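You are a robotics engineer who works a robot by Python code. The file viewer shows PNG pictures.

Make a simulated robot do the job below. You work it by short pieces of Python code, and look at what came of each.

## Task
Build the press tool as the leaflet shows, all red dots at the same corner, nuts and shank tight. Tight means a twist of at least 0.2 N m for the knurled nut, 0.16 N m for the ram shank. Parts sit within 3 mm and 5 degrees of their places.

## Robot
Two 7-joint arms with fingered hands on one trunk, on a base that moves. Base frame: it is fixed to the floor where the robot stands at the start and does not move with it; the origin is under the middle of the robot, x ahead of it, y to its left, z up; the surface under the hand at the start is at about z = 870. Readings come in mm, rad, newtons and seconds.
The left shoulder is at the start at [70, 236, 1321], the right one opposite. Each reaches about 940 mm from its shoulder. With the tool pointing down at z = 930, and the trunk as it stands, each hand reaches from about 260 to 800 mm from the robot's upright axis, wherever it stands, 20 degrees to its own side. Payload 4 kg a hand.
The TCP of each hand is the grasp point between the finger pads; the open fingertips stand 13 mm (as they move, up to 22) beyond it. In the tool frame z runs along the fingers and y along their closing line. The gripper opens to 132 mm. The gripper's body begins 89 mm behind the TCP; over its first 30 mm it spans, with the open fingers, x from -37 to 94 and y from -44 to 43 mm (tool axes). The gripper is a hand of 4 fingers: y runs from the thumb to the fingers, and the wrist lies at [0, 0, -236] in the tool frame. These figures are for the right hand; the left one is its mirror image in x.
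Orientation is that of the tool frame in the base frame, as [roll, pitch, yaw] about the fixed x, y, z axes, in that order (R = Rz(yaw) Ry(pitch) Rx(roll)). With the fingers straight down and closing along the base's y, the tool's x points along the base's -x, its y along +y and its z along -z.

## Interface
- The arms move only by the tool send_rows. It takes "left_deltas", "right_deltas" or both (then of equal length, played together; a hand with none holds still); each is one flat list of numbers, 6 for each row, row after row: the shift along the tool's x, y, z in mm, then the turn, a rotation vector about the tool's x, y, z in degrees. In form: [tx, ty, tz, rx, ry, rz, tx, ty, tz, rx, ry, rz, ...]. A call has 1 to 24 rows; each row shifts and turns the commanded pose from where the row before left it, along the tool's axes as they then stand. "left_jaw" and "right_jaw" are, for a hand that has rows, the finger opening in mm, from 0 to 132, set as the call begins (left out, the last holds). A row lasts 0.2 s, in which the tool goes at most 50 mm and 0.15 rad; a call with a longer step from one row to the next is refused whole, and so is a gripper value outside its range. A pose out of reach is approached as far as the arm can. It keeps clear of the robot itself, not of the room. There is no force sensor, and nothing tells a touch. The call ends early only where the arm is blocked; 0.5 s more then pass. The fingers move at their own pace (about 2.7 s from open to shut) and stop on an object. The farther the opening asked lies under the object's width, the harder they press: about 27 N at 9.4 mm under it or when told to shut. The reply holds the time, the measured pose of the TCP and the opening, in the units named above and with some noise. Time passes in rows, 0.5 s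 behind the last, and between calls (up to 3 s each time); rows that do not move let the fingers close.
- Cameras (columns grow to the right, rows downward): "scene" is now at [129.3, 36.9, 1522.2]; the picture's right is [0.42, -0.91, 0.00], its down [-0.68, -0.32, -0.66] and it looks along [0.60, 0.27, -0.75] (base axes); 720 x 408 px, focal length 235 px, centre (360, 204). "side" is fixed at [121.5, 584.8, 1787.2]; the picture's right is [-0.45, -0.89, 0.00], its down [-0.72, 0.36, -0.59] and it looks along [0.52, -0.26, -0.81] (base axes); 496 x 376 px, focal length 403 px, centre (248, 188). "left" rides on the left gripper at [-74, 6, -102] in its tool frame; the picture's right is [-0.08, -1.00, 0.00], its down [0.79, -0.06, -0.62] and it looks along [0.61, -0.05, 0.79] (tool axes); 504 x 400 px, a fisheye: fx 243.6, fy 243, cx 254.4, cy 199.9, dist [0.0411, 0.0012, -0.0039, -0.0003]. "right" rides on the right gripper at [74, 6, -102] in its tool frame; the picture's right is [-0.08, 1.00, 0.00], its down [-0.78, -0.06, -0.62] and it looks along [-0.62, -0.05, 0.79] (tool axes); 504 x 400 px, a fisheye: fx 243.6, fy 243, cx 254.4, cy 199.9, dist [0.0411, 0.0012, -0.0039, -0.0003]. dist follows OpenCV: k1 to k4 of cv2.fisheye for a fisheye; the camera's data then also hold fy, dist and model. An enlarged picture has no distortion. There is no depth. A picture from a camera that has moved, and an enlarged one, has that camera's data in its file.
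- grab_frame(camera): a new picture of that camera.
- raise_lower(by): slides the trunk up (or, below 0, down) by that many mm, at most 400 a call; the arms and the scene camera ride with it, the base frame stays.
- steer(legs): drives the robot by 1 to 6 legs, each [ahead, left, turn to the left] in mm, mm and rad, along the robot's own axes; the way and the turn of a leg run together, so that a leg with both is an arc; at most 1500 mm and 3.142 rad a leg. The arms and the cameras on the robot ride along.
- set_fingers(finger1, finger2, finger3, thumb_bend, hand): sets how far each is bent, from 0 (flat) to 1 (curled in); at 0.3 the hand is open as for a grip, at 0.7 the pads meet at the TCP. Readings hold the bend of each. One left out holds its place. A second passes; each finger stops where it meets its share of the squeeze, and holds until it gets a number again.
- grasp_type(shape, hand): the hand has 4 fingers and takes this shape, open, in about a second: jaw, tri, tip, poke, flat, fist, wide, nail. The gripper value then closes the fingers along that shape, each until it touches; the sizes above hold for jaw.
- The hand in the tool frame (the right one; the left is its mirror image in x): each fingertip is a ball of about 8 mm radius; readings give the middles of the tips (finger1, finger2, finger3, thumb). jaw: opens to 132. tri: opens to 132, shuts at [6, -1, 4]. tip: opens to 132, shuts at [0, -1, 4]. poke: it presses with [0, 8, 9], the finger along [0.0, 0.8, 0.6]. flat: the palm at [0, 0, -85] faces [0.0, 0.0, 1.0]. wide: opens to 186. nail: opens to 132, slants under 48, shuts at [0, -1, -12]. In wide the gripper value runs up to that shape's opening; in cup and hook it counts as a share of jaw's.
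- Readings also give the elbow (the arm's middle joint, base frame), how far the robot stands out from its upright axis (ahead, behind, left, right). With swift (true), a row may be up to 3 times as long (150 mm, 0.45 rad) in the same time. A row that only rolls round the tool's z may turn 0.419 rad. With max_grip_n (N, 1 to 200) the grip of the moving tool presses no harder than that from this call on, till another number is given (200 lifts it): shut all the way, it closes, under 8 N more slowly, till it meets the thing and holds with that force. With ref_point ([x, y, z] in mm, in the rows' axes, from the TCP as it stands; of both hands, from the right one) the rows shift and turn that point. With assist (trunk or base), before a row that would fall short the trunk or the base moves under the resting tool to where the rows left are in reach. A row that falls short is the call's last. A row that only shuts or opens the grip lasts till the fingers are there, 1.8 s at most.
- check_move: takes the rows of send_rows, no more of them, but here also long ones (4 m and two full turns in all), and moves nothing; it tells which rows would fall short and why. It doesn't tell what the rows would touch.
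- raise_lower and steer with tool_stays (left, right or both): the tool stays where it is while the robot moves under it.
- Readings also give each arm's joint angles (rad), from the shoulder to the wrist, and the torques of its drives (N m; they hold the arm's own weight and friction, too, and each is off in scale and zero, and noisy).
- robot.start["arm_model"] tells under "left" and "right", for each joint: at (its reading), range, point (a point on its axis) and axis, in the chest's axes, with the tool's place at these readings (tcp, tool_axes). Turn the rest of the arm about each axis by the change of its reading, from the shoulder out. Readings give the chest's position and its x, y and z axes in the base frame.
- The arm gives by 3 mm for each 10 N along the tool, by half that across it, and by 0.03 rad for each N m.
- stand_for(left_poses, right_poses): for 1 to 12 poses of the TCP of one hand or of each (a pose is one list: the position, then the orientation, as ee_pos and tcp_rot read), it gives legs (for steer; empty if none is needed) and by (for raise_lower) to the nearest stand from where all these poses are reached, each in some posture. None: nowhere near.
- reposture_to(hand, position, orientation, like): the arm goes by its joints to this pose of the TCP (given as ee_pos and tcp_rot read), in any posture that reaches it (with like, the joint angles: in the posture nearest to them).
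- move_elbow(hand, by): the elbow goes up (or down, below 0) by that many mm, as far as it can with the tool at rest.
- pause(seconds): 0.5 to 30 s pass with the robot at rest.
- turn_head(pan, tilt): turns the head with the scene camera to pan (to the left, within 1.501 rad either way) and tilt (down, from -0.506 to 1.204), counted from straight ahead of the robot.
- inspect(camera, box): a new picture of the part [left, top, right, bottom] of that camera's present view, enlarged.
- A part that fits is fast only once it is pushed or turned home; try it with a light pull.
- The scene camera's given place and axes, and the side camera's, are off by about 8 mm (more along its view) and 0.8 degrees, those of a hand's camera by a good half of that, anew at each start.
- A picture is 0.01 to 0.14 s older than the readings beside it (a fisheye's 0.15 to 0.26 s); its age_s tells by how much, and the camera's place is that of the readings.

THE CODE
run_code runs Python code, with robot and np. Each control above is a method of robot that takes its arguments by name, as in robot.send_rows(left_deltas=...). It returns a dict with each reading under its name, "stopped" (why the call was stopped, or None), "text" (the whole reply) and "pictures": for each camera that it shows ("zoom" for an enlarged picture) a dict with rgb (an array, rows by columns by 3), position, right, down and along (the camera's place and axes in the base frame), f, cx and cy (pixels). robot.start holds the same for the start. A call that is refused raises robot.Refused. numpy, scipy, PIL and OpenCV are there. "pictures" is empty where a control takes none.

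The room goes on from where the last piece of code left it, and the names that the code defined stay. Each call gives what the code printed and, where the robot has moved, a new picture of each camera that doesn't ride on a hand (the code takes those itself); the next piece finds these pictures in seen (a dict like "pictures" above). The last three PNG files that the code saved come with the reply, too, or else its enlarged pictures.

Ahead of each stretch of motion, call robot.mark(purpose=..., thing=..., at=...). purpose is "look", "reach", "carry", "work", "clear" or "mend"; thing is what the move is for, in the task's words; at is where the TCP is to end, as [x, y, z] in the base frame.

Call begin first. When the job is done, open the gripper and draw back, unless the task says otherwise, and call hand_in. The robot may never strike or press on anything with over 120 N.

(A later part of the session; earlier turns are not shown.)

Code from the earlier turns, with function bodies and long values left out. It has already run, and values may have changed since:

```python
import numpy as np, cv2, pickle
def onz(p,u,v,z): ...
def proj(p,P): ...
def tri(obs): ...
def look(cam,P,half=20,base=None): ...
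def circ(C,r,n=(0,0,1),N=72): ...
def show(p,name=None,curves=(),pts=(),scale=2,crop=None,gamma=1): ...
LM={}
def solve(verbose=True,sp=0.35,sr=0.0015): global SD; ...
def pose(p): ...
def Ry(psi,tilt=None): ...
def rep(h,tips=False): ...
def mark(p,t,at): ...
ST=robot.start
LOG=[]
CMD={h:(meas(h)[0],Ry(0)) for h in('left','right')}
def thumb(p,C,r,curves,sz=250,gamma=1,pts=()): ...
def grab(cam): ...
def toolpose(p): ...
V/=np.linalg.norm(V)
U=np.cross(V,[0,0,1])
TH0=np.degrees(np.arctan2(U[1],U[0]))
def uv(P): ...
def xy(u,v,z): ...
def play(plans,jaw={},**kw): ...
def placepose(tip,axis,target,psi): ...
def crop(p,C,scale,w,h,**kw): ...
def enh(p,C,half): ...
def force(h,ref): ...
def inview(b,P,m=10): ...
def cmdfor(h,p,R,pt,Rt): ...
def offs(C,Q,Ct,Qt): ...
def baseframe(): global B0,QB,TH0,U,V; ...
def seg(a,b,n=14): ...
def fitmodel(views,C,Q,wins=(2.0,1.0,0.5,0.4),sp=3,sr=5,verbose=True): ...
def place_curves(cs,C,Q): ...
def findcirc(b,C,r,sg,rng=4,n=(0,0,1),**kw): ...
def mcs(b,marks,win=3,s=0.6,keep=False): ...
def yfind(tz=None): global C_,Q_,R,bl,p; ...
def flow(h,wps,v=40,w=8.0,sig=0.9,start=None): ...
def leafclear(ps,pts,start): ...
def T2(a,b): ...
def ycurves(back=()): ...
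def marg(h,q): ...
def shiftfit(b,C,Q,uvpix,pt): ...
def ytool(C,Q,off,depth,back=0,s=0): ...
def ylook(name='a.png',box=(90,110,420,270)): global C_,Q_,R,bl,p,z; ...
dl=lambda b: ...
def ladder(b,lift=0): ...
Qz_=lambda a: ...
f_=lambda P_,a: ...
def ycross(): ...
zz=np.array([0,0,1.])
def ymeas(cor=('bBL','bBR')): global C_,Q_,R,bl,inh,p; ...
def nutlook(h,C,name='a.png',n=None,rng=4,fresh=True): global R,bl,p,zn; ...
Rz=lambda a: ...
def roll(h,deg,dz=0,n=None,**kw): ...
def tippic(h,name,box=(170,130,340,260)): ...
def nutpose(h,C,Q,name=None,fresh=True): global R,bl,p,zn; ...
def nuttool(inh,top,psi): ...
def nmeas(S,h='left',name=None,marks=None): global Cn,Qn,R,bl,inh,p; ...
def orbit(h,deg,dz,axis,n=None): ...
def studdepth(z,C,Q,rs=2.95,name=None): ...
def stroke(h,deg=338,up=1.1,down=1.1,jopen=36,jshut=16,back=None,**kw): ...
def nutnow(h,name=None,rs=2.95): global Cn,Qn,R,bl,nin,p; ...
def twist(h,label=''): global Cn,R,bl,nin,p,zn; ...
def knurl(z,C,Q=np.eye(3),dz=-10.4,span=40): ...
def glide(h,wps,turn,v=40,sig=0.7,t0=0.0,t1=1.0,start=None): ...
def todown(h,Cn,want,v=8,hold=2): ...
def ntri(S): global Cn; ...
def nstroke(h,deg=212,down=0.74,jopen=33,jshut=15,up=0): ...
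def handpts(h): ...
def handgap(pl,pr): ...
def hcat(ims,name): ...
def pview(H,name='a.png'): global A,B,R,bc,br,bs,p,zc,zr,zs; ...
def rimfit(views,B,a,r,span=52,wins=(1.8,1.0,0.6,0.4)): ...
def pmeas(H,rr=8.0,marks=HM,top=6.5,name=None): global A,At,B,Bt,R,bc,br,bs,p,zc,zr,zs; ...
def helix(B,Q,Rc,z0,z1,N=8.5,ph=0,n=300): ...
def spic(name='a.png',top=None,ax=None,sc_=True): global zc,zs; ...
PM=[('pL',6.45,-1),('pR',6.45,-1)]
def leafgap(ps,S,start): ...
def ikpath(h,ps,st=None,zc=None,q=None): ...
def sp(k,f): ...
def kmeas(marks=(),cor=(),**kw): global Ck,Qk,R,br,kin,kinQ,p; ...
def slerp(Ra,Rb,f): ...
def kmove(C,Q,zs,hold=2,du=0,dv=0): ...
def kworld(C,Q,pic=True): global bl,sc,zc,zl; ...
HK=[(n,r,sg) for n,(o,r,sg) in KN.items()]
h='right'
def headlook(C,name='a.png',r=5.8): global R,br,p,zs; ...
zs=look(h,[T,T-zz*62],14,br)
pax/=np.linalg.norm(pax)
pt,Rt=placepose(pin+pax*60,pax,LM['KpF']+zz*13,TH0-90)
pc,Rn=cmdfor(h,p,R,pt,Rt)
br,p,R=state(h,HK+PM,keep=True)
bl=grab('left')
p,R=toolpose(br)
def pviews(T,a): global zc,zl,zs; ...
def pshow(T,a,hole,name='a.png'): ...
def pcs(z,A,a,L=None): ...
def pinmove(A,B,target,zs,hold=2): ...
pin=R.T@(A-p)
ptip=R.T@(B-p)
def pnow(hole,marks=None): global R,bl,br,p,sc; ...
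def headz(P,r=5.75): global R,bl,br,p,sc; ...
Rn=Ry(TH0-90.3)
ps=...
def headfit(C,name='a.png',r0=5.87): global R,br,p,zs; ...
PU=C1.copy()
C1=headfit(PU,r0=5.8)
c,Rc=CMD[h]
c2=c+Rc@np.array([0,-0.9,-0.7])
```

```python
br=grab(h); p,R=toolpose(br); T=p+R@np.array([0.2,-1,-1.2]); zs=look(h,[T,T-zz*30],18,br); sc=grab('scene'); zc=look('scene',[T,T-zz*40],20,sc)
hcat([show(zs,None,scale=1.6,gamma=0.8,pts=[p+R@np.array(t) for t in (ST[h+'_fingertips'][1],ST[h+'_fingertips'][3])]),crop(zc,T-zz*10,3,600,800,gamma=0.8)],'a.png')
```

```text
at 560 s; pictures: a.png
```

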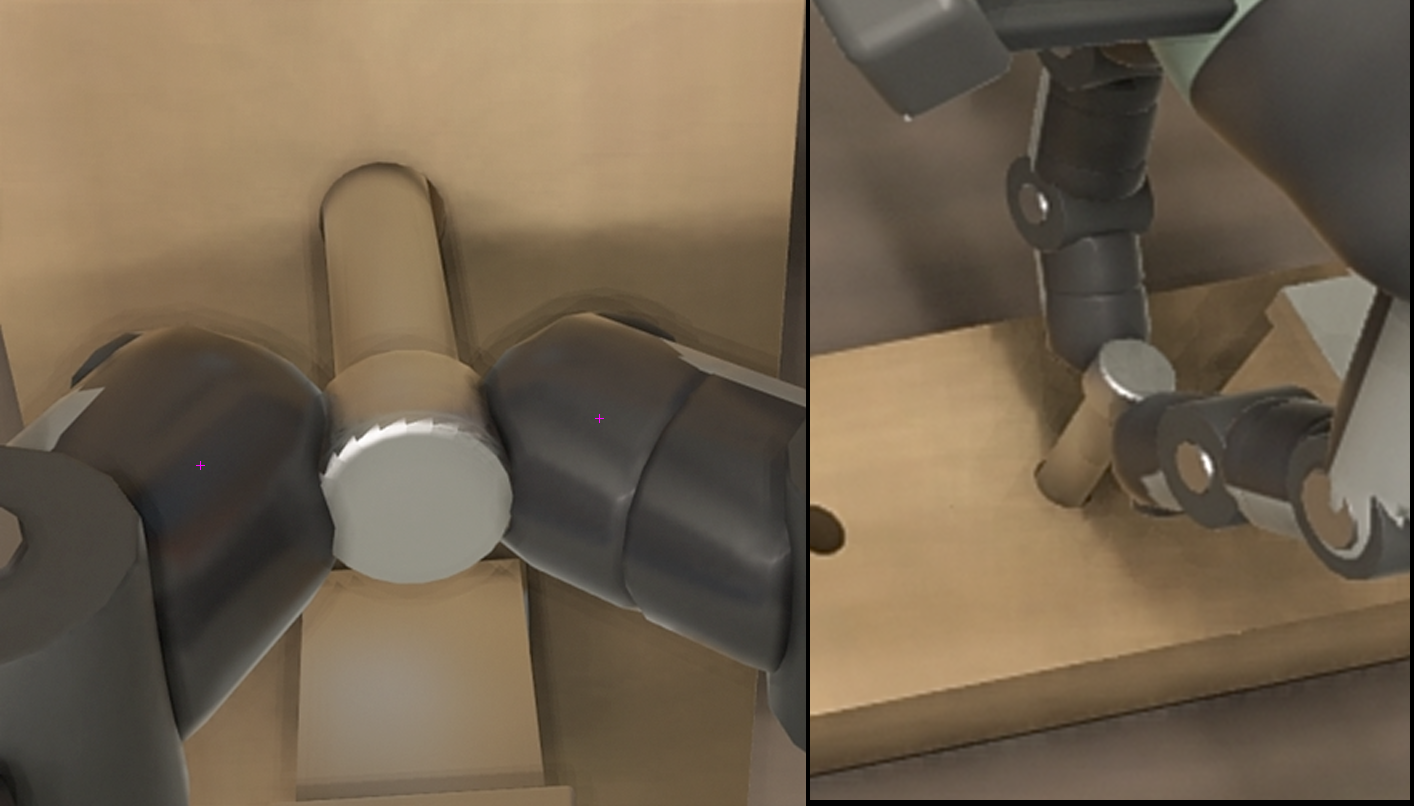

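```python
mark('carry','round punch',LM['KpN']+zz*14)
c,Rc=CMD[h]; ref=LOG[-1]; play({h:[(c+zz*k,Rc) for k in (4,12,22,32,42,48,48)]}); rep(h,True); print(force(h,ref))
br=grab(h); p,R=toolpose(br); T=p+R@np.array([0.2,-1,-3.2])
zs=look(h,[T,T-zz*62],14,br); sc=grab('scene'); zc=look('scene',[T,T-zz*62],20,sc); a=-R@np.array([0,-0.03,1])
hcat([show(zs,None,scale=1.6,gamma=0.8,curves=pcs(zs,T,a)),crop(zc,T-zz*30,3,600,800,gamma=0.8,curves=pcs(zc,T,a))],'a.png')
```

```text
right t 561.7 pos [ 598.7 -176.9  994.6] yaw -72.00 tilt [-0.26 -0.12] | meas-cmd [ 0.41 -0.61 -0.5 ] [-0.02 -0.14  0.21] | w 5.1 q [ 1.79  0.48 -2.13  1.53 -1.13  0.2   2.08]
  tips [[23.0, 79.6, 3.0], [-0.1, 11.2, 6.2], [-23.2, 88.0, -1.0], [0.1, -14.1, 4.2]] bend [0.26, 0.68, 0.15, 0.68]
[ 1.24  0.33 -1.63]
at 562 s; pictures: scene, side, a.png
```

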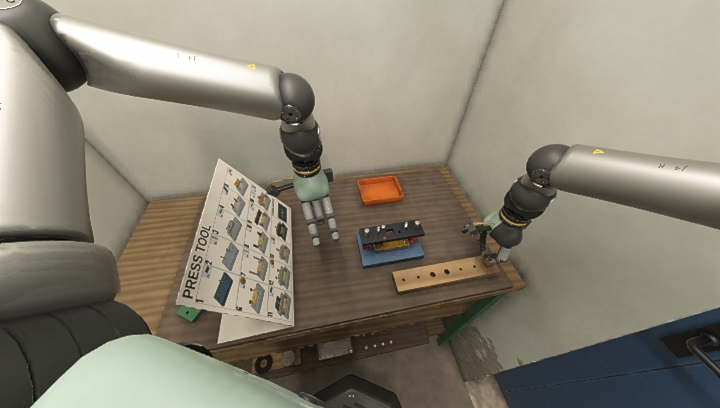

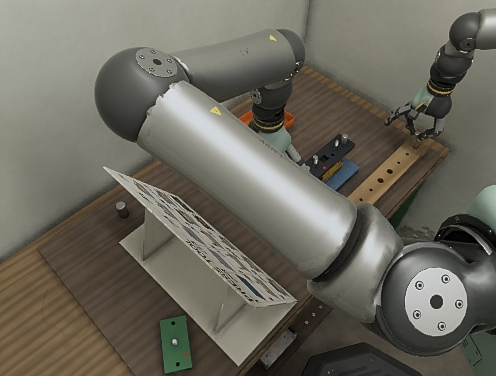

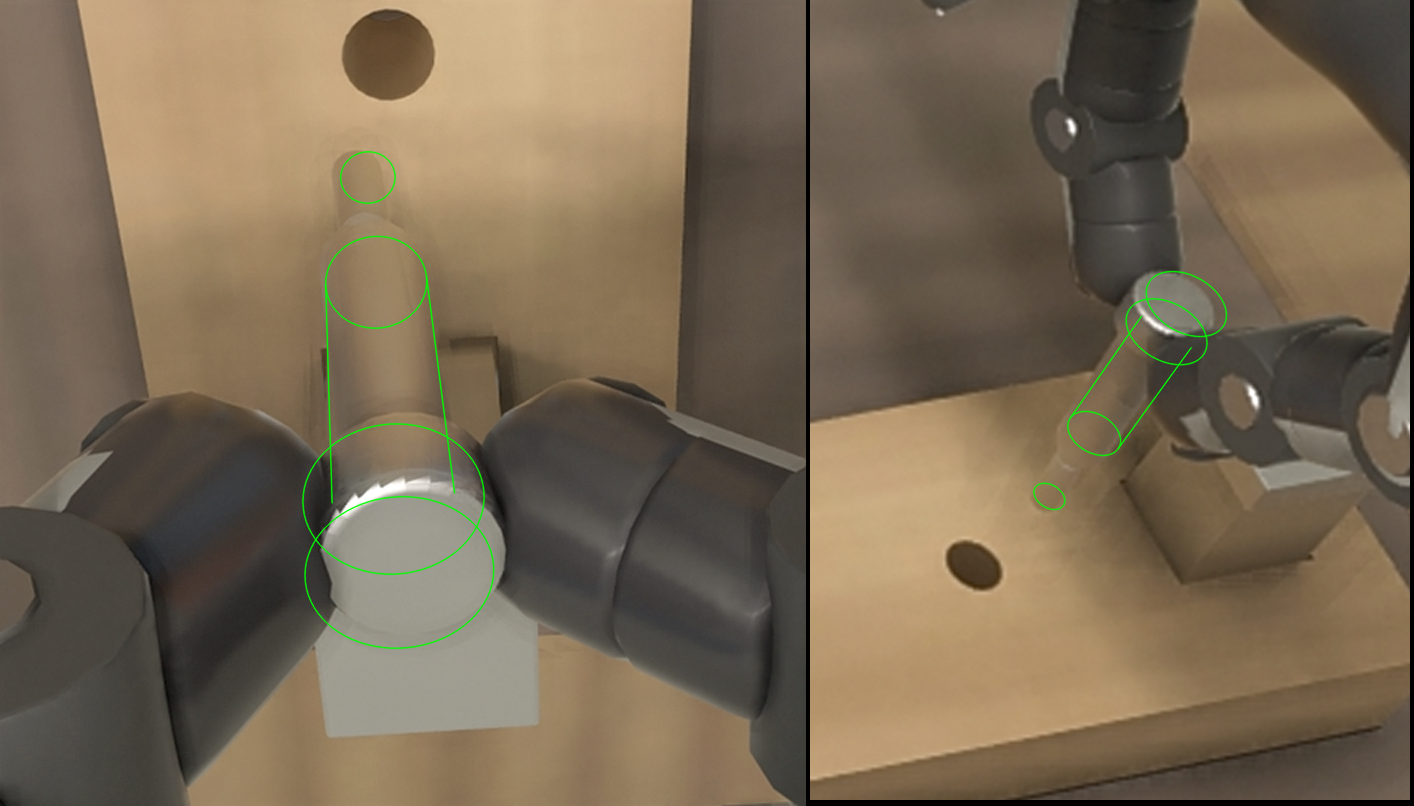

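```python
pin=np.array([1.2,-0.2,-2.8]); ptip=np.array([0.4,-3.7,56.0]); pax=(ptip-pin)/np.linalg.norm(ptip-pin)
pt,Rt=placepose(ptip,pax,LM['KpN']+zz*13,TH0-90); pc,Rn=cmdfor(h,p,R,pt,Rt); c,Rc=CMD[h]
ps=flow(h,[(xy(-118,-190,1050),slerp(Rc,Rn,.4),30),(xy(-62,-55,1078),Rn,34),(np.r_[pc[:2],1066],Rn,22),(pc,Rn,13)],sig=0.8)
print([uv(a).round().tolist() for a,Q in ps])
play({h:ps+[ps[-1]]*2}); rep(h,True)
HK3=[m for m in HK if m[0] not in('KpF',)]
T,B=pnow(LM['KpN'],HK3+PM)
```

```text
[[-127.0, -231.0, 997.0], [-125.0, -222.0, 1009.0], [-121.0, -205.0, 1030.0], [-114.0, -183.0, 1047.0], [-104.0, -155.0, 1057.0], [-91.0, -125.0, 1064.0], [-78.0, -94.0, 1070.0], [-65.0, -66.0, 1075.0], [-48.0, -48.0, 1075.0], [-30.0, -36.0, 1071.0], [-15.0, -27.0, 1066.0], [-8.0, -23.0, 1057.0], [-7.0, -23.0, 1051.0], [-7.0, -23.0, 1050.0]]
right t 565.2 pos [ 647.5   62.2 1049.8] yaw -72.17 tilt [ 1.97 -3.13] | meas-cmd [-0.12  1.43 -0.12] [ 0.18 -0.19 -0.  ] | w 5.3 q [ 1.81 -0.02 -1.97  1.28 -1.19  0.3   2.37]
  tips [[23.0, 79.6, 3.0], [-0.1, 11.2, 6.2], [-23.2, 88.0, -1.0], [0.1, -14.1, 4.2]] bend [0.25, 0.68, 0.15, 0.68]
right KpN(-0.4,0.6) Kdot(-0.4,0.7) KsF(-0.3,0.8) ~KsN(-0.6,-3.2) pR(-0.3,0.3)
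left KpN(1.1,-0.4) Kdot(1.1,-0.4) ~KsF(1.1,-0.5) KsN(1.0,-0.3) pL(1.1,-0.4) ~pR(1.4,2.2)
left bFL(1.1,-0.4) bBL(1.2,-0.4)
scene KpN(-0.1,0.3) Kdot(-0.2,0.4) KsF(-0.2,0.4) ~KsN(3.9,0.3) pL(-0.1,0.4) ~pR(-0.3,0.3)
tool [  -6.68  -21.99 1049.35] head [  -7.05  -20.84 1052.16] tip [ -6.94 -20.66 993.25]
at 565 s; pictures: scene, side, a.png
```

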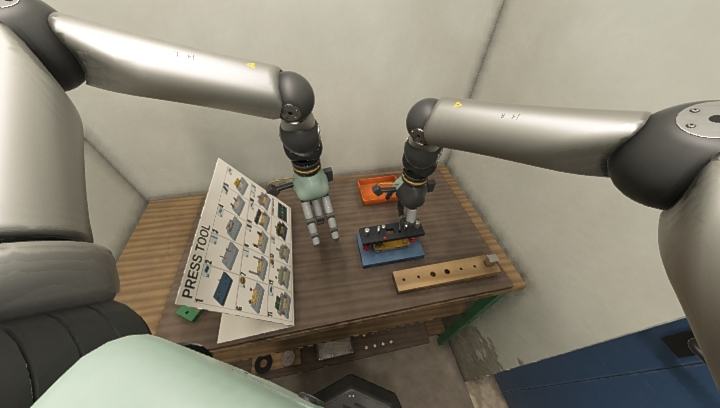

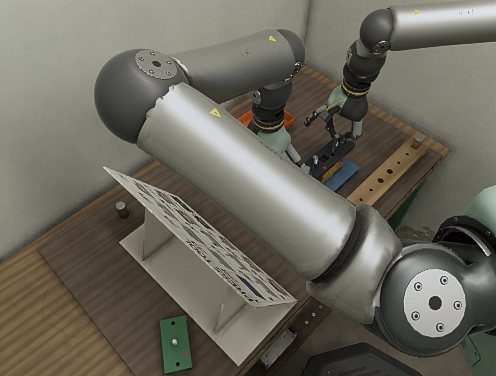

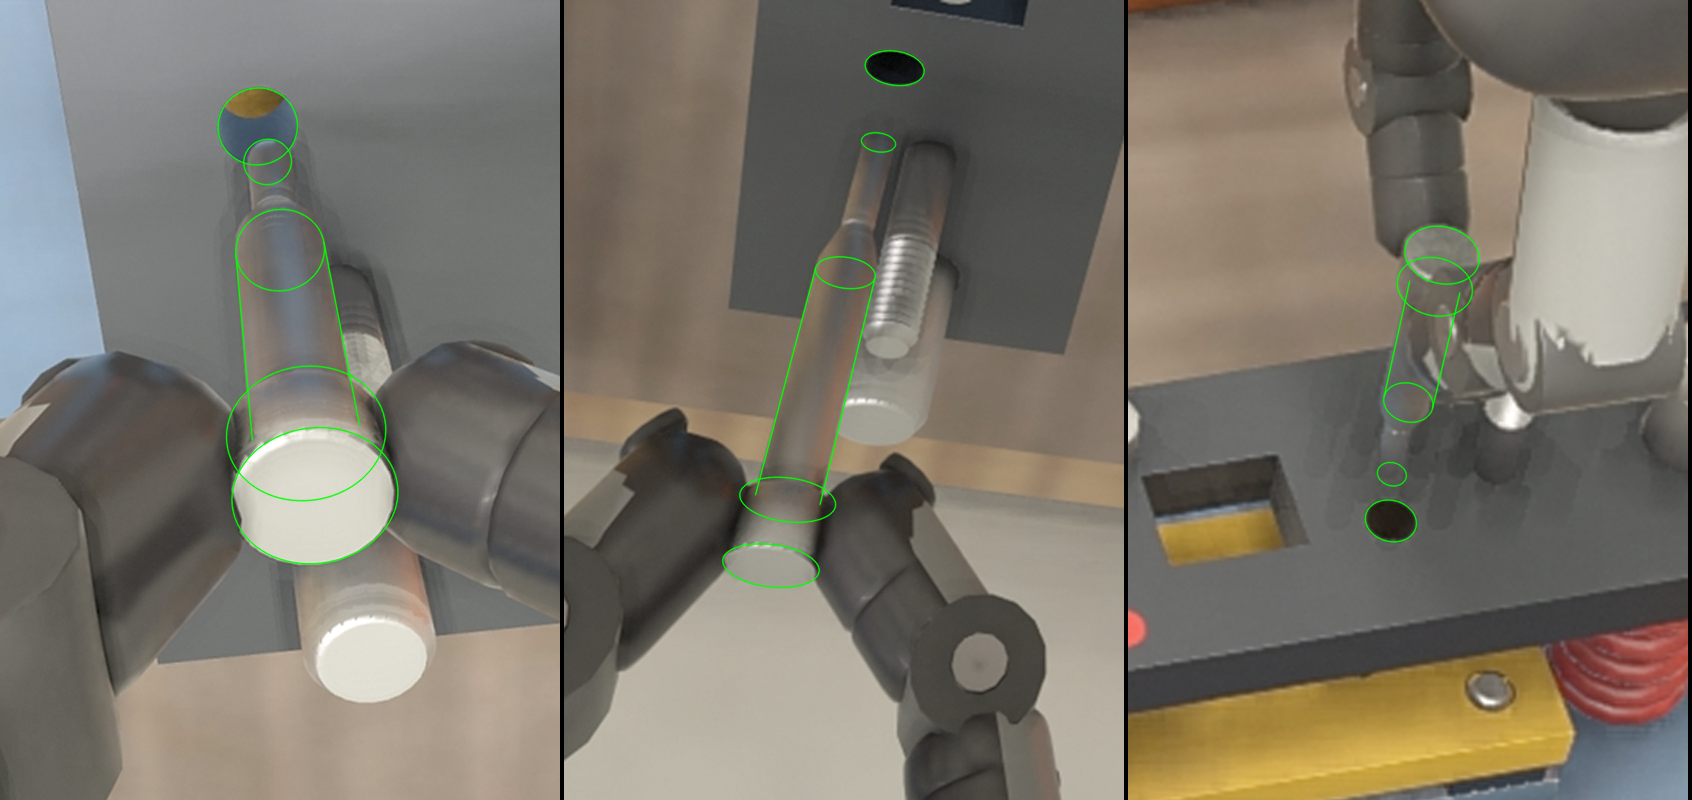

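```python
A=xy(-7.05,-20.85,1052.2); B=xy(-6.7,-20.7,993.3); ptip=R.T@(B-p); refP=LOG[-1]
pinmove(A,B,LM['KpN'],[990,984,977,970,963,956,950,947],hold=2)
HK4=[m for m in HK if m[0] not in('KpF','KpN')]
T,B=pnow(LM['KpN'],HK4+PM)
```

```text
right t 567.3 pos [ 649.    58.7 1003.2] yaw -72.15 tilt [ 1.56 -2.96] | meas-cmd [ 1.3  -0.74 -0.42] [ 0.01 -0.3   0.  ] | w 5.3 q [ 1.73 -0.04 -2.02  1.24 -1.13  0.26  2.36]
force [-1.55 -0.96  1.26]
right Kdot(0.2,-0.3) KsF(0.2,-0.4) KsN(0.3,-0.4) pR(0.1,-0.5)
left Kdot(0.9,-0.3) ~KsF(1.0,-0.4) KsN(0.9,0.0) pL(1.0,-0.4) ~pR(0.5,0.7)
left bFL(1.0,-0.3) bBL(1.1,-0.4)
scene Kdot(-0.1,0.3) KsF(-0.1,0.2) ~KsN(-1.2,2.4) pL(-0.2,0.3) pR(-0.4,0.3)
tool [  -6.58  -24.61 1003.14] head [  -6.94  -23.44 1005.94] tip [ -6.77 -23.68 947.08]
at 567 s; pictures: scene, side, a.png
```

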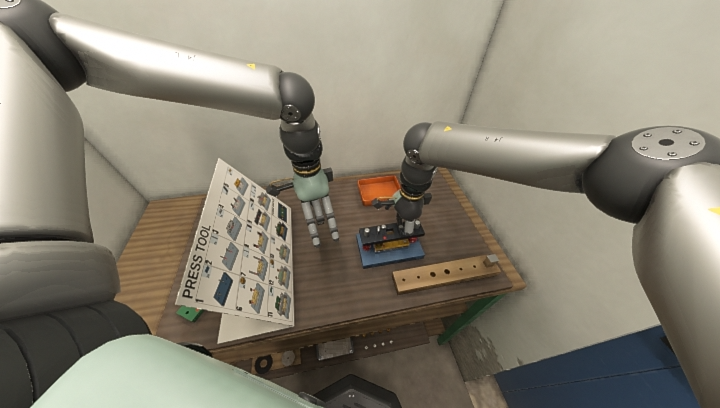

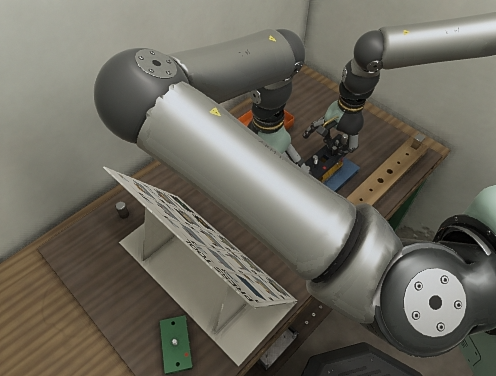

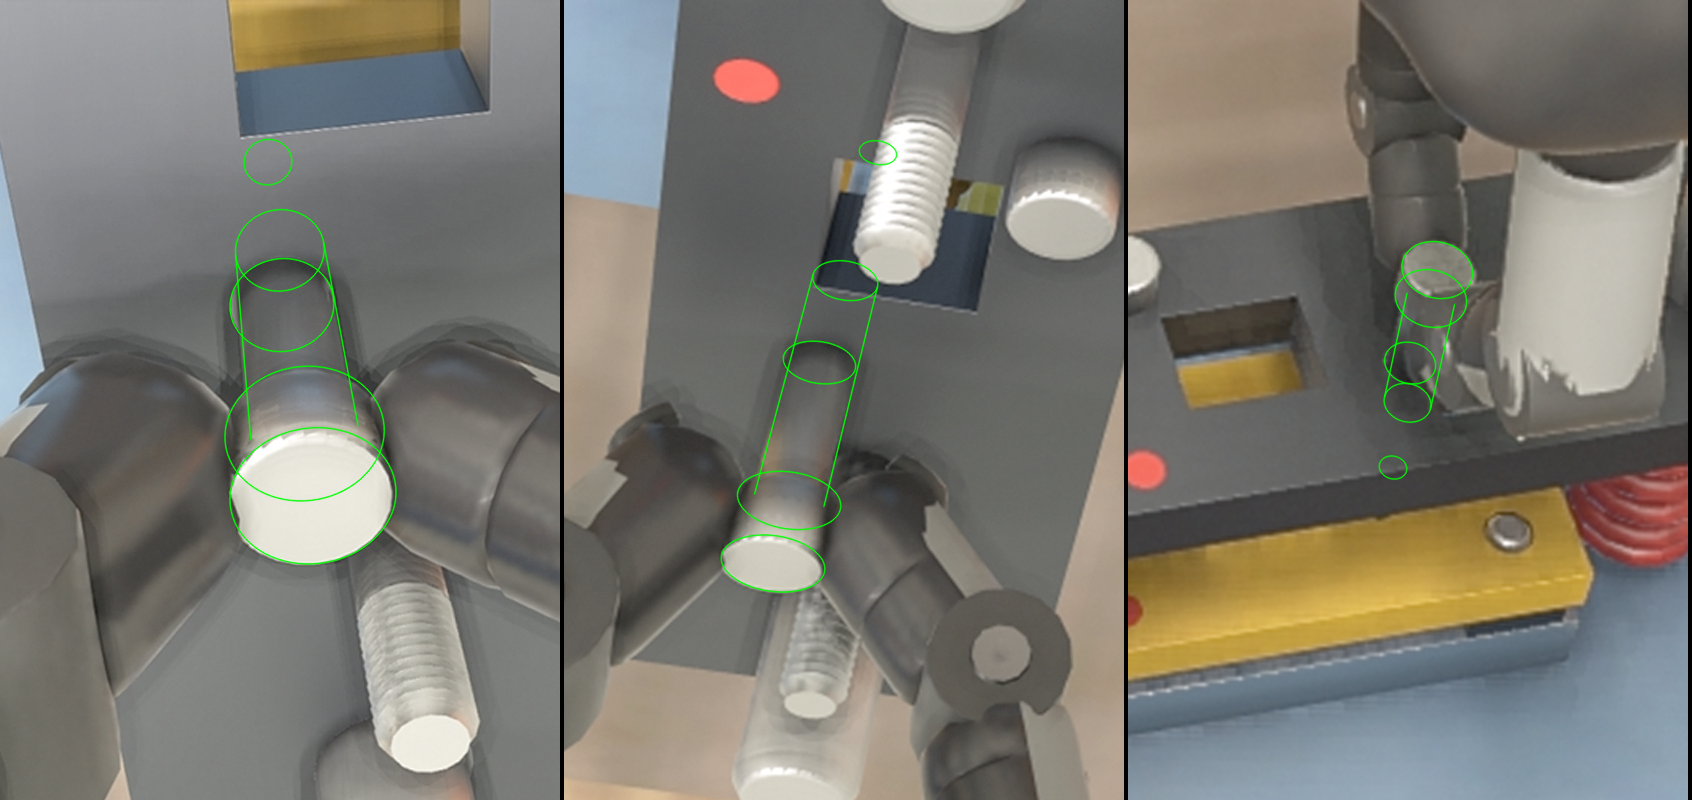

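```python
c,Rc=CMD[h]; d=-0.4*U+1.0*V; dz=p[2]-994.6
play({h:[(c+d-zz*dz*f,Rc) for f in (0.3,0.7,1,1)]}); rep(h); print(force(h,refP))
mark('clear','round punch',xy(-7,-22,1035))
c,Rc=CMD[h]; play({h:[(c,Rc)]*2+[(c+zz*3,Rc),(c+zz*8,Rc),(c+zz*10,Rc)]},{h:28}); rep(h,True)
HK2=HK4; headz(LM['KpN'],5.95)
```

```text
right t 568.4 pos [648.1  60.9 996.1] yaw -72.20 tilt [ 1.47 -2.87] | meas-cmd [1.09 0.63 1.02] [-0.08 -0.21 -0.05] | w 5.3 q [ 1.72 -0.05 -2.03  1.24 -1.12  0.25  2.36]
[-0.11  1.27 -1.85]
right t 571.6 pos [ 646.4   60.5 1005. ] yaw -72.20 tilt [ 1.47 -2.87] | meas-cmd [-0.61  0.23 -0.08] [-0.08 -0.21 -0.05] | w 26.9 q [ 1.73 -0.04 -2.01  1.25 -1.14  0.25  2.37]
  tips [[23.7, 102.0, -12.5], [-0.4, 21.8, 5.0], [-22.9, 100.2, -10.5], [-0.1, -24.4, 4.3]] bend [0.01, 0.62, 0.03, 0.62]
right Kdot(-1.8,-0.9) KsF(-1.9,-0.9) KsN(-1.7,-1.0) pR(-1.7,-1.0)
left Kdot(-0.1,-0.1) ~KsF(-0.2,0.0) KsN(-0.2,0.1) pL(-0.1,0.0) ~pR(-0.5,1.0)
left bFL(-0.2,0.1) bBL(-0.1,-0.0)
at 572 s; pictures: scene, side, a.png
```

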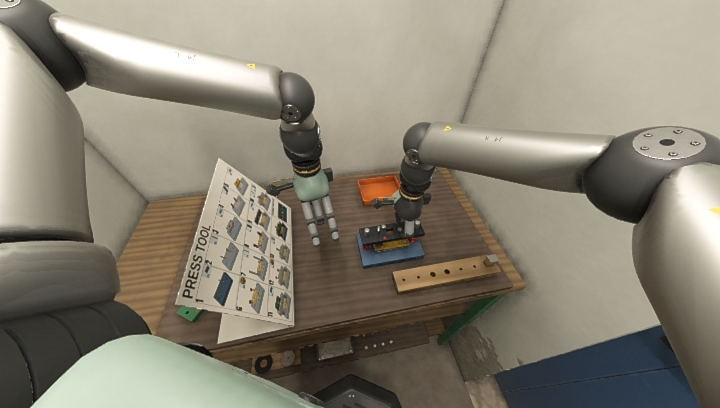

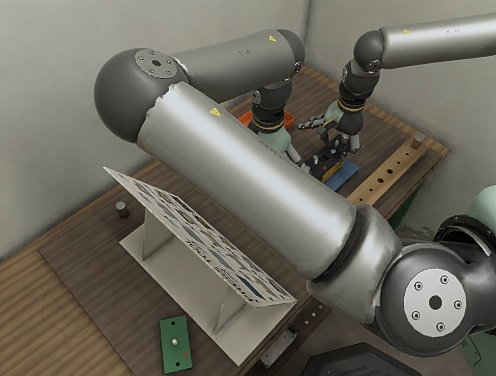

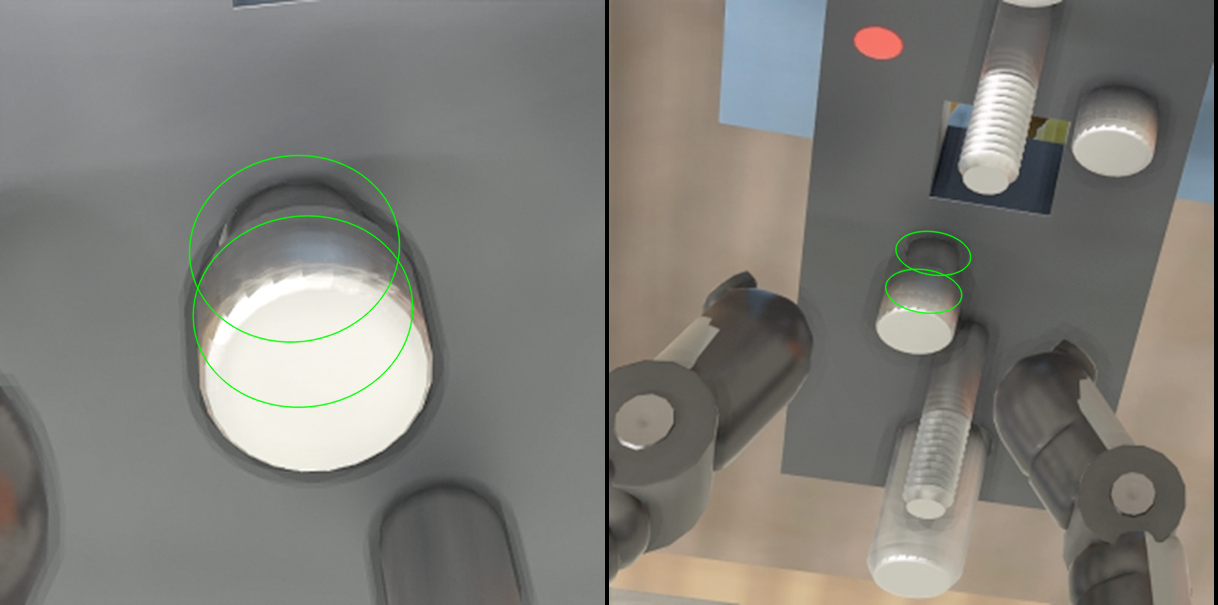

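```python
sc=grab('scene'); mcs(sc,HK4+PM); solve(False); p,R=toolpose(br)
P=LM['KpN']+zz*14; obs=[]; ims=[]
for b in (br,bl,sc):
    z,C1,r1,inl=findcirc(b,P,5.8,0,2); obs.append((z,*proj(z,C1)[0])); print(b['cam'],uv(C1),r1,inl); ims.append(thumb(z,C1,r1*1.3,[circ(C1,r1)],sz=400,gamma=0.7))
X,e=tri(obs); print('head',uv(X),e,'hole',uv(LM['KpN']))
P2=LM['KpF']+zz*8; obs=[]
for b in (br,bl,sc):
    if inview(b,P2): z,C1,r1,inl=findcirc(b,P2,5.8,0,2); obs.append((z,*proj(z,C1)[0])); print(b['cam'],uv(C1),r1,inl)
X2,e=tri(obs); print('head F',uv(X2),e,'hole',uv(LM['KpF']))
hcat(ims,'a.png')
YH=xy(-7.5,-22,936.7); zc=look('scene',YH,10,sc); show(enh(zc,YH,15),'b.png',scale=2,gamma=0.6,pts=[YH])
sd=grab('side'); zd=look('side',YH,10,sd); show(zd,'c.png',scale=2,gamma=0.6,pts=[YH])
```

```text
scene Kdot(-0.1,0.4) KsF(0.0,0.2) ~KsN(2.2,-3.1) pL(-0.2,0.3) pR(-0.3,0.3)
right [ -7.1  -21.69 994.31] 5.934541419186134 0.9333333333333333
left [ -7.21 -22.55 994.31] 5.895477652778347 0.7777777777777778
scene [ -6.78 -21.6  994.31] 6.05986435481209 0.8111111111111111
head [ -7.16 -21.36 994.97] [0.08, 0.07, 0.06] hole [ -7.36 -22.14 980.31]
right [ 16.32  22.24 988.29] 5.7168062319473645 0.9444444444444444
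left [ 16.34  22.27 988.29] 5.842934421695539 0.8888888888888888
scene [ 16.31  22.43 988.29] 5.825935846968775 0.7777777777777778
head F [ 16.32  22.33 988.3 ] [0.09, 0.02, 0.1] hole [ 16.55  21.95 980.29]
at 572 s; pictures: a.png, b.png, c.png
```

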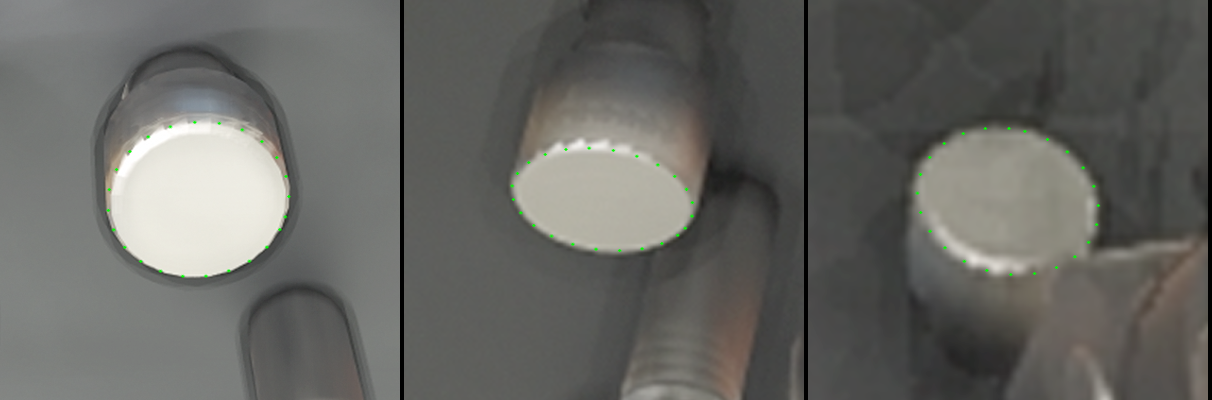

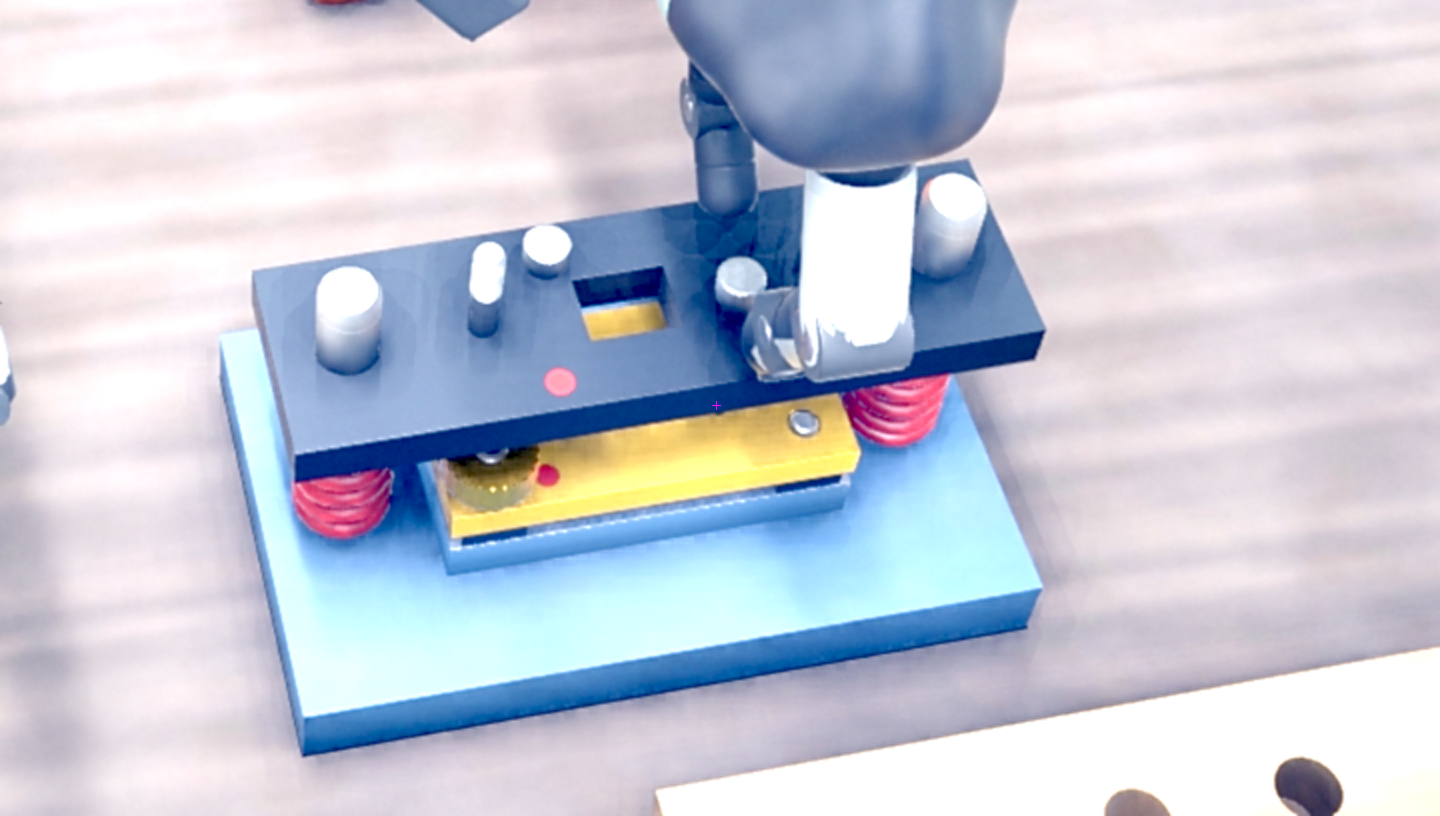

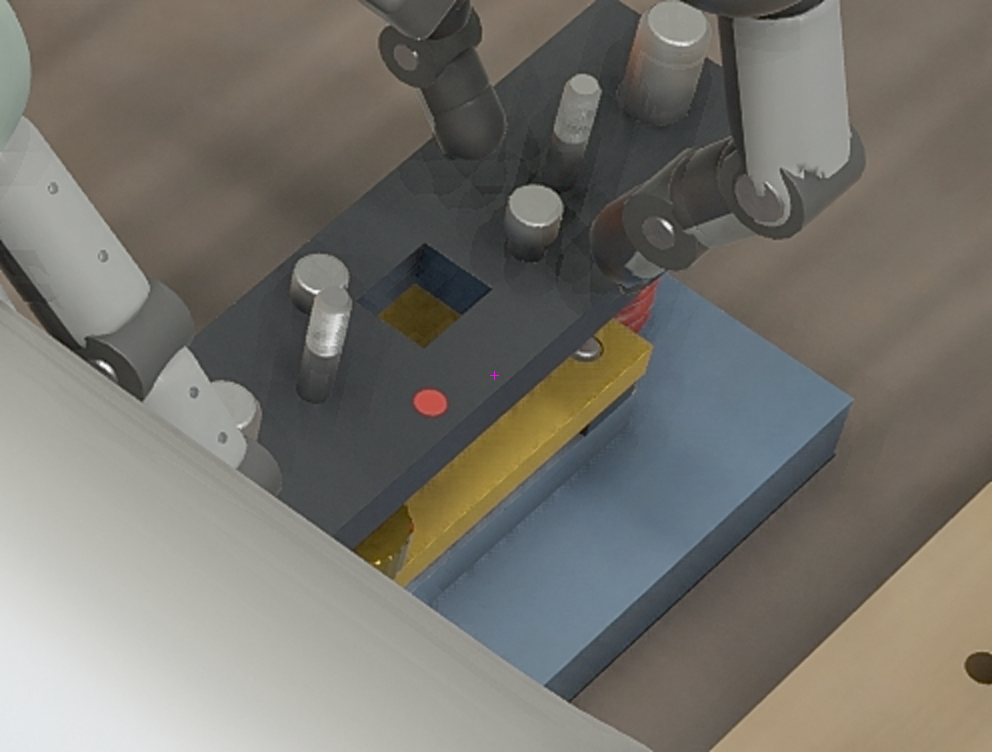

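```python
HD=X.copy(); fb=np.array([0,21.8,5.0]); c,Rc=CMD[h]; ball=p+R@fb; print(uv(ball))
dirn=(-0.22*U-0.975*V)
def at(Pb): return (c+(Pb-ball),Rc)
P0=HD-dirn*16.5; P0[2]=991.5
mark('mend','round punch',P0-R@fb)
ps=[at(ball+V*9+zz*1),at(np.r_[(ball+V*19-U*6)[:2],1001]),at(np.r_[(P0+V*2+U*5)[:2],998]),at(P0+zz*1.5),at(P0)]+[at(P0+dirn*k) for k in (1.2,2.1,2.7,3.2,3.6,3.6,3.6)]
play({h:ps}); rep(h,True)
br=grab(h); mcs(br,HK4+PM); bl=grab('left'); mcs(bl,HK4+PM); solve(False); p,R=toolpose(br); print('ball',uv(p+R@fb),'dist',np.linalg.norm((p+R@fb-HD)[:2]))
hcat([show(look(b['cam'],LM['KpN']+zz*8,22,b),None,scale=1.3,gamma=0.7,curves=[circ(HD,5.9),circ(LM['KpN']+zz*8,5.9)]) for b in (br,bl)],'a.png')
```

```text
[  15.55  -22.22 1001.22]
right t 574.2 pos [625.2  66.2 995.5] yaw -72.08 tilt [ 1.51 -2.98] | meas-cmd [ 1.25 -0.68  0.15] [-0.04 -0.32  0.06] | w 26.9 q [ 1.71 -0.01 -1.99  1.34 -1.14  0.19  2.42]
  tips [[23.7, 102.0, -12.5], [-0.4, 21.8, 5.0], [-22.9, 100.2, -10.5], [-0.1, -24.4, 4.3]] bend [0.01, 0.62, 0.03, 0.62]
right Kdot(0.1,-0.4) KsF(0.3,-0.3) KsN(0.7,-1.1) ~pR(0.5,-1.2)
left Kdot(0.9,-0.4) ~KsF(0.9,-0.4) KsN(0.8,-0.3) pL(0.9,-0.4) ~pR(0.7,0.6)
ball [ -4.73 -10.25 991.02] dist 11.364506761628038
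at 574 s; pictures: scene, side, a.png
```

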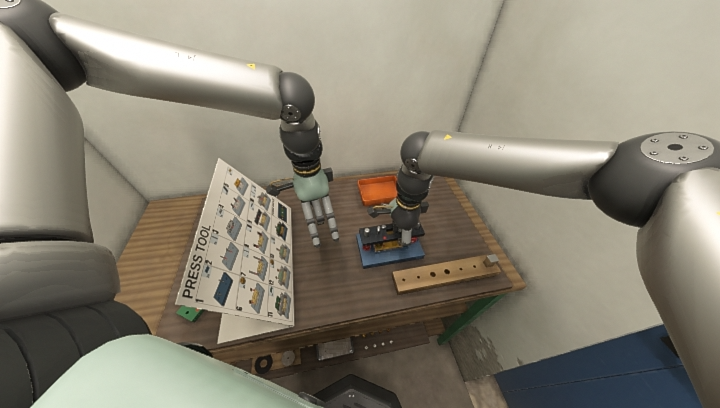

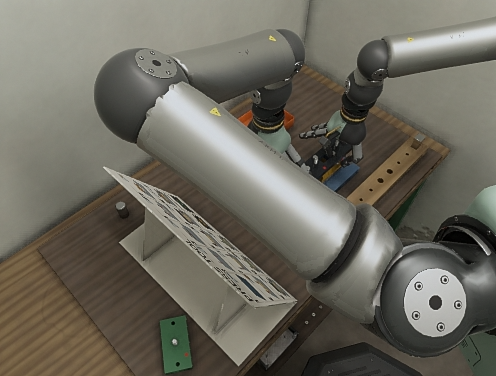

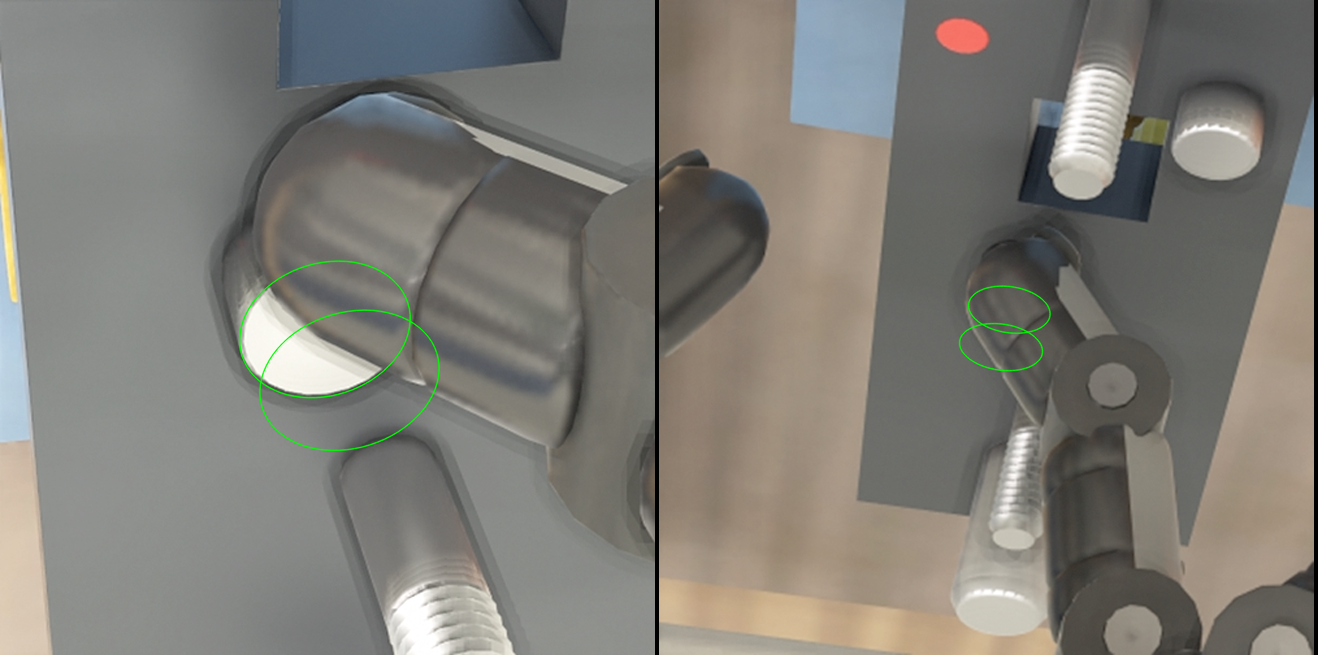

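```python
c,Rc=CMD[h]; Rn=Ry(TH0-90.3); SQ=xy(-128.0,-277.6,947.0)
ps=flow(h,[(c+zz*40+V*2,slerp(Rc,Rn,.3),24),(xy(-80,-110,1045),Rn,40),(xy(-125,-265,1008),Rn,38),(SQ+zz*26+U*0.6,Rn,20)],sig=0.8)
print([uv(a).round().tolist() for a,Q in ps]); mark('reach','square punch',SQ)
play({h:ps+[ps[-1]]*2},{h:38}); rep(h,True); print(uv(ST['right_elbow']))
br=grab(h); p,R=toolpose(br); zs=look(h,[SQ,SQ-zz*35],26,br)
def rect(a,b,z=0,m=2): return [seg([-a+m,b,z],[a-m,b,z]),seg([-a+m,-b,z],[a-m,-b,z]),seg([a,-b+m,z],[a,b-m,z]),seg([-a,-b+m,z],[-a,b-m,z])]
show(zs,'a.png',scale=2,gamma=0.8,curves=place_curves(rect(11,13.5),SQ,QB))
sc=grab('scene'); zc=look('scene',[LM['KpN'],LM['KpF']],30,sc); show(zc,'b.png',scale=1.5,gamma=0.8,curves=[circ(LM['KpN']+zz*8,5.9),circ(LM['KpF']+zz*8,5.9)])
```

```text
[[-28.0, -9.0, 997.0], [-28.0, -9.0, 1009.0], [-31.0, -14.0, 1027.0], [-42.0, -36.0, 1037.0], [-60.0, -70.0, 1041.0], [-76.0, -105.0, 1042.0], [-88.0, -140.0, 1038.0], [-99.0, -174.0, 1030.0], [-109.0, -209.0, 1021.0], [-118.0, -242.0, 1012.0], [-125.0, -264.0, 999.0], [-127.0, -274.0, 984.0], [-127.0, -277.0, 975.0], [-127.0, -278.0, 973.0]]
right t 577.7 pos [ 612.3 -219.9  971.5] yaw -72.11 tilt [ 0.14 -0.23] | meas-cmd [-0.25 -0.96 -1.5 ] [ 0.14 -0.23  0.09] | w 36.3 q [ 1.75  0.5  -2.17  1.41 -1.08  0.23  1.96]
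  tips [[23.7, 102.0, -12.5], [0.2, 26.9, 4.9], [-22.9, 100.2, -10.5], [0.3, -28.8, 4.6]] bend [0.01, 0.59, 0.03, 0.59]
[-390.37 -296.94 1407.3 ]
at 578 s; pictures: scene, side, a.png, b.png
```

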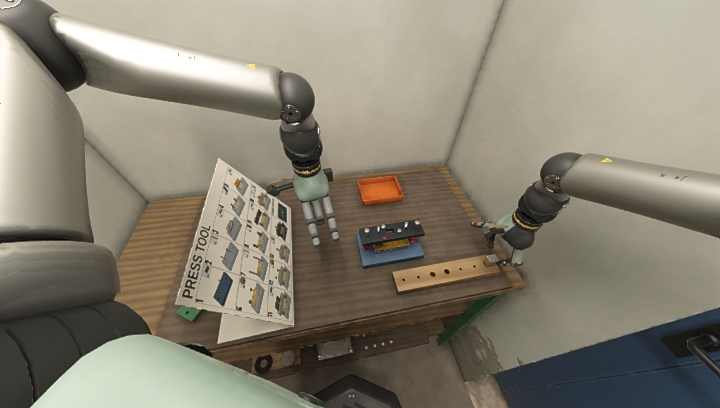

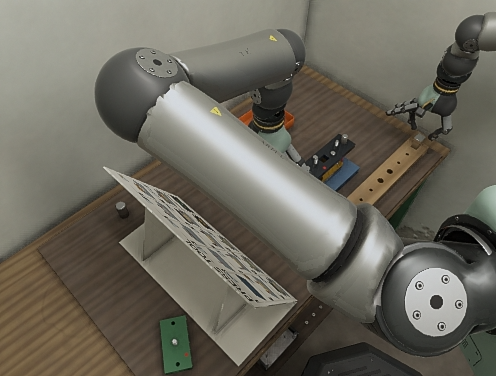

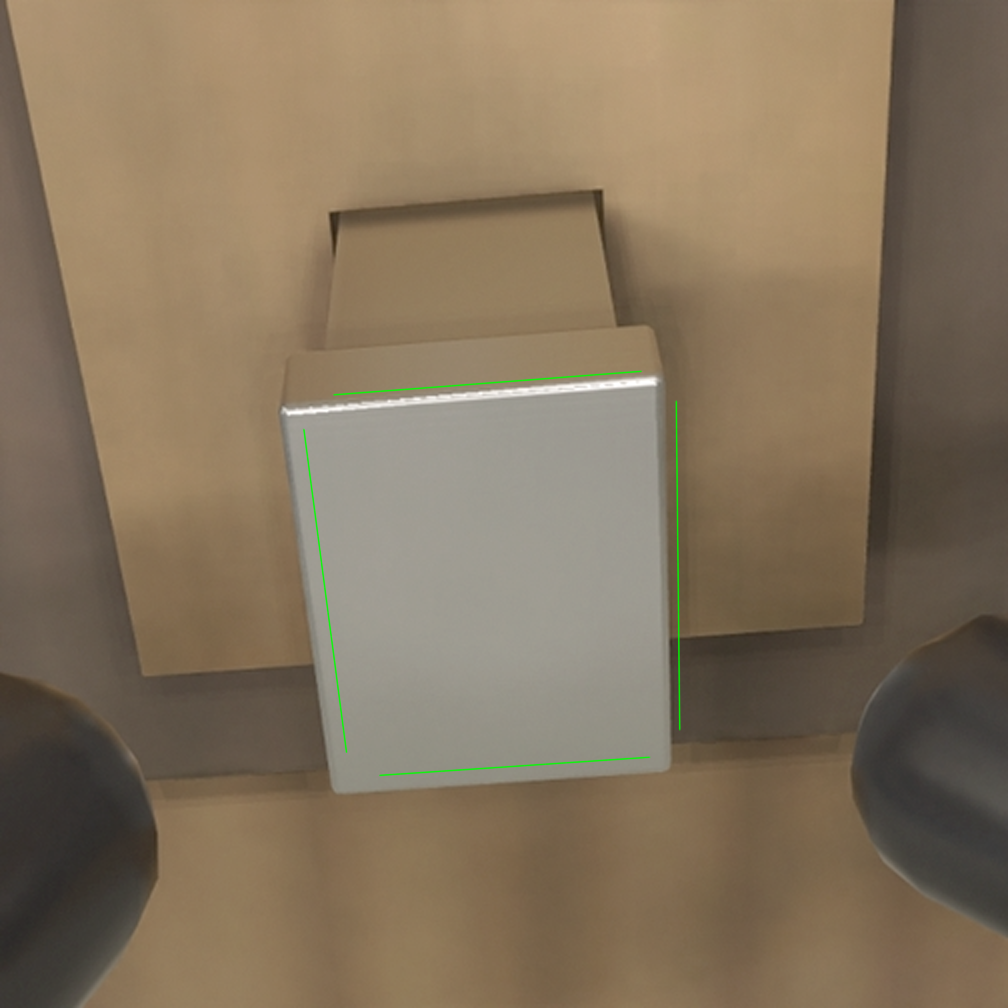

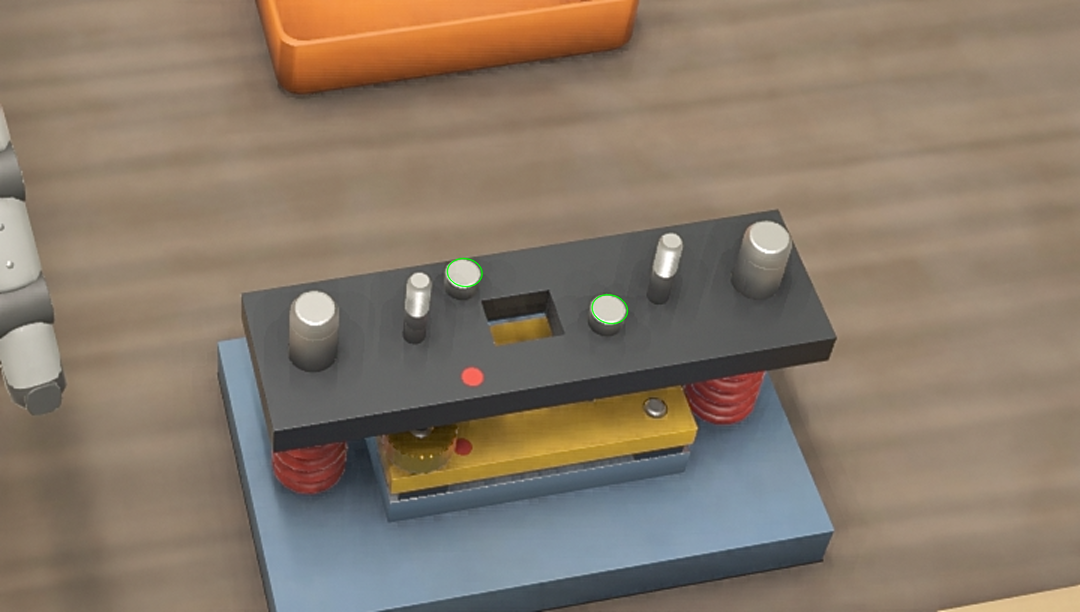

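```python
pts={'tNL':(281,409),'tNR':(662,376),'tFL':(333,794),'tFR':(671,770)}
for z_ in (946.3,947.3,948.3):
    W={k:uv(onz(zs,u_/2,v_/2,z_)) for k,(u_,v_) in pts.items()}; print(z_,{k:w[:2].round(2).tolist() for k,w in W.items()},'w',round(np.linalg.norm(W['tNL']-W['tNR']),2),round(np.linalg.norm(W['tFL']-W['tFR']),2),'l',round(np.linalg.norm(W['tNL']-W['tFL']),2),round(np.linalg.norm(W['tNR']-W['tFR']),2))
print('rack hole',[uv(onz(zs,u_/2,v_/2,912.6)).round(2) for u_,v_ in [(330,212),(603,189),(339,212),(594,191)]])
print('head low',[uv(onz(zs,u_/2,v_/2,939.3)).round(2) for u_,v_ in [(287,354),(654,324)]],'body',[uv(onz(zs,u_/2,v_/2,934)).round(2) for u_,v_ in [(327,349),(617,326)]])
SQC=[seg([-9,13.8,-8],[9,13.8,-8]),seg([-9,-13.6,0],[9,-13.6,0]),seg([11.15,-11,-0.4],[11.15,11,-0.4]),seg([-11.15,-11,-0.4],[-11.15,11,-0.4])]
Cs,Qs=fitmodel([(zs,SQC+[seg([-9,13.6,-.2],[9,13.6,-.2])])],xy(-128.9,-278.3,947.3),QB,sp=1.0,sr=0.5,wins=(1.0,0.6,0.4,0.3)); offs(Cs,Qs,xy(0,0,0),QB); print(R.T@(Cs-p))
show(zs,'a.png',scale=1.6,gamma=0.8,curves=place_curves(SQC,Cs,Qs))
```

```text
946.3 {'tNL': [-140.27, -265.03], 'tNR': [-117.76, -264.79], 'tFL': [-140.36, -292.83], 'tFR': [-117.55, -292.72]} w 22.51 22.81 l 27.8 27.93
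947.3 {'tNL': [-140.15, -264.59], 'tNR': [-117.84, -264.35], 'tFL': [-140.24, -292.14], 'tFR': [-117.64, -292.03]} w 22.31 22.61 l 27.55 27.68
948.3 {'tNL': [-140.03, -264.15], 'tNR': [-117.92, -263.91], 'tFL': [-140.12, -291.45], 'tFR': [-117.72, -291.34]} w 22.11 22.4 l 27.31 27.43
rack hole [array([-138.84, -265.18,  912.6 ]), array([-119.13, -265.12,  912.6 ]), array([-138.19, -265.23,  912.6 ]), array([-119.78, -265.21,  912.6 ])]
head low [array([-140.28, -264.57,  939.3 ]), array([-117.65, -264.47,  939.3 ])] body [array([-138.27, -266.63,  934.  ]), array([-119.61, -266.6 ,  934.  ])]
model inl 0.88 n 69 sd [0.05 0.1  0.21] [0.31 0.42 0.21]
part off: u -128.85 v -278.06 z 947.82 | about u -0.92 v 0.43 z -0.04
[ 0.32 -1.01 23.68]
at 578 s; pictures: a.png
```

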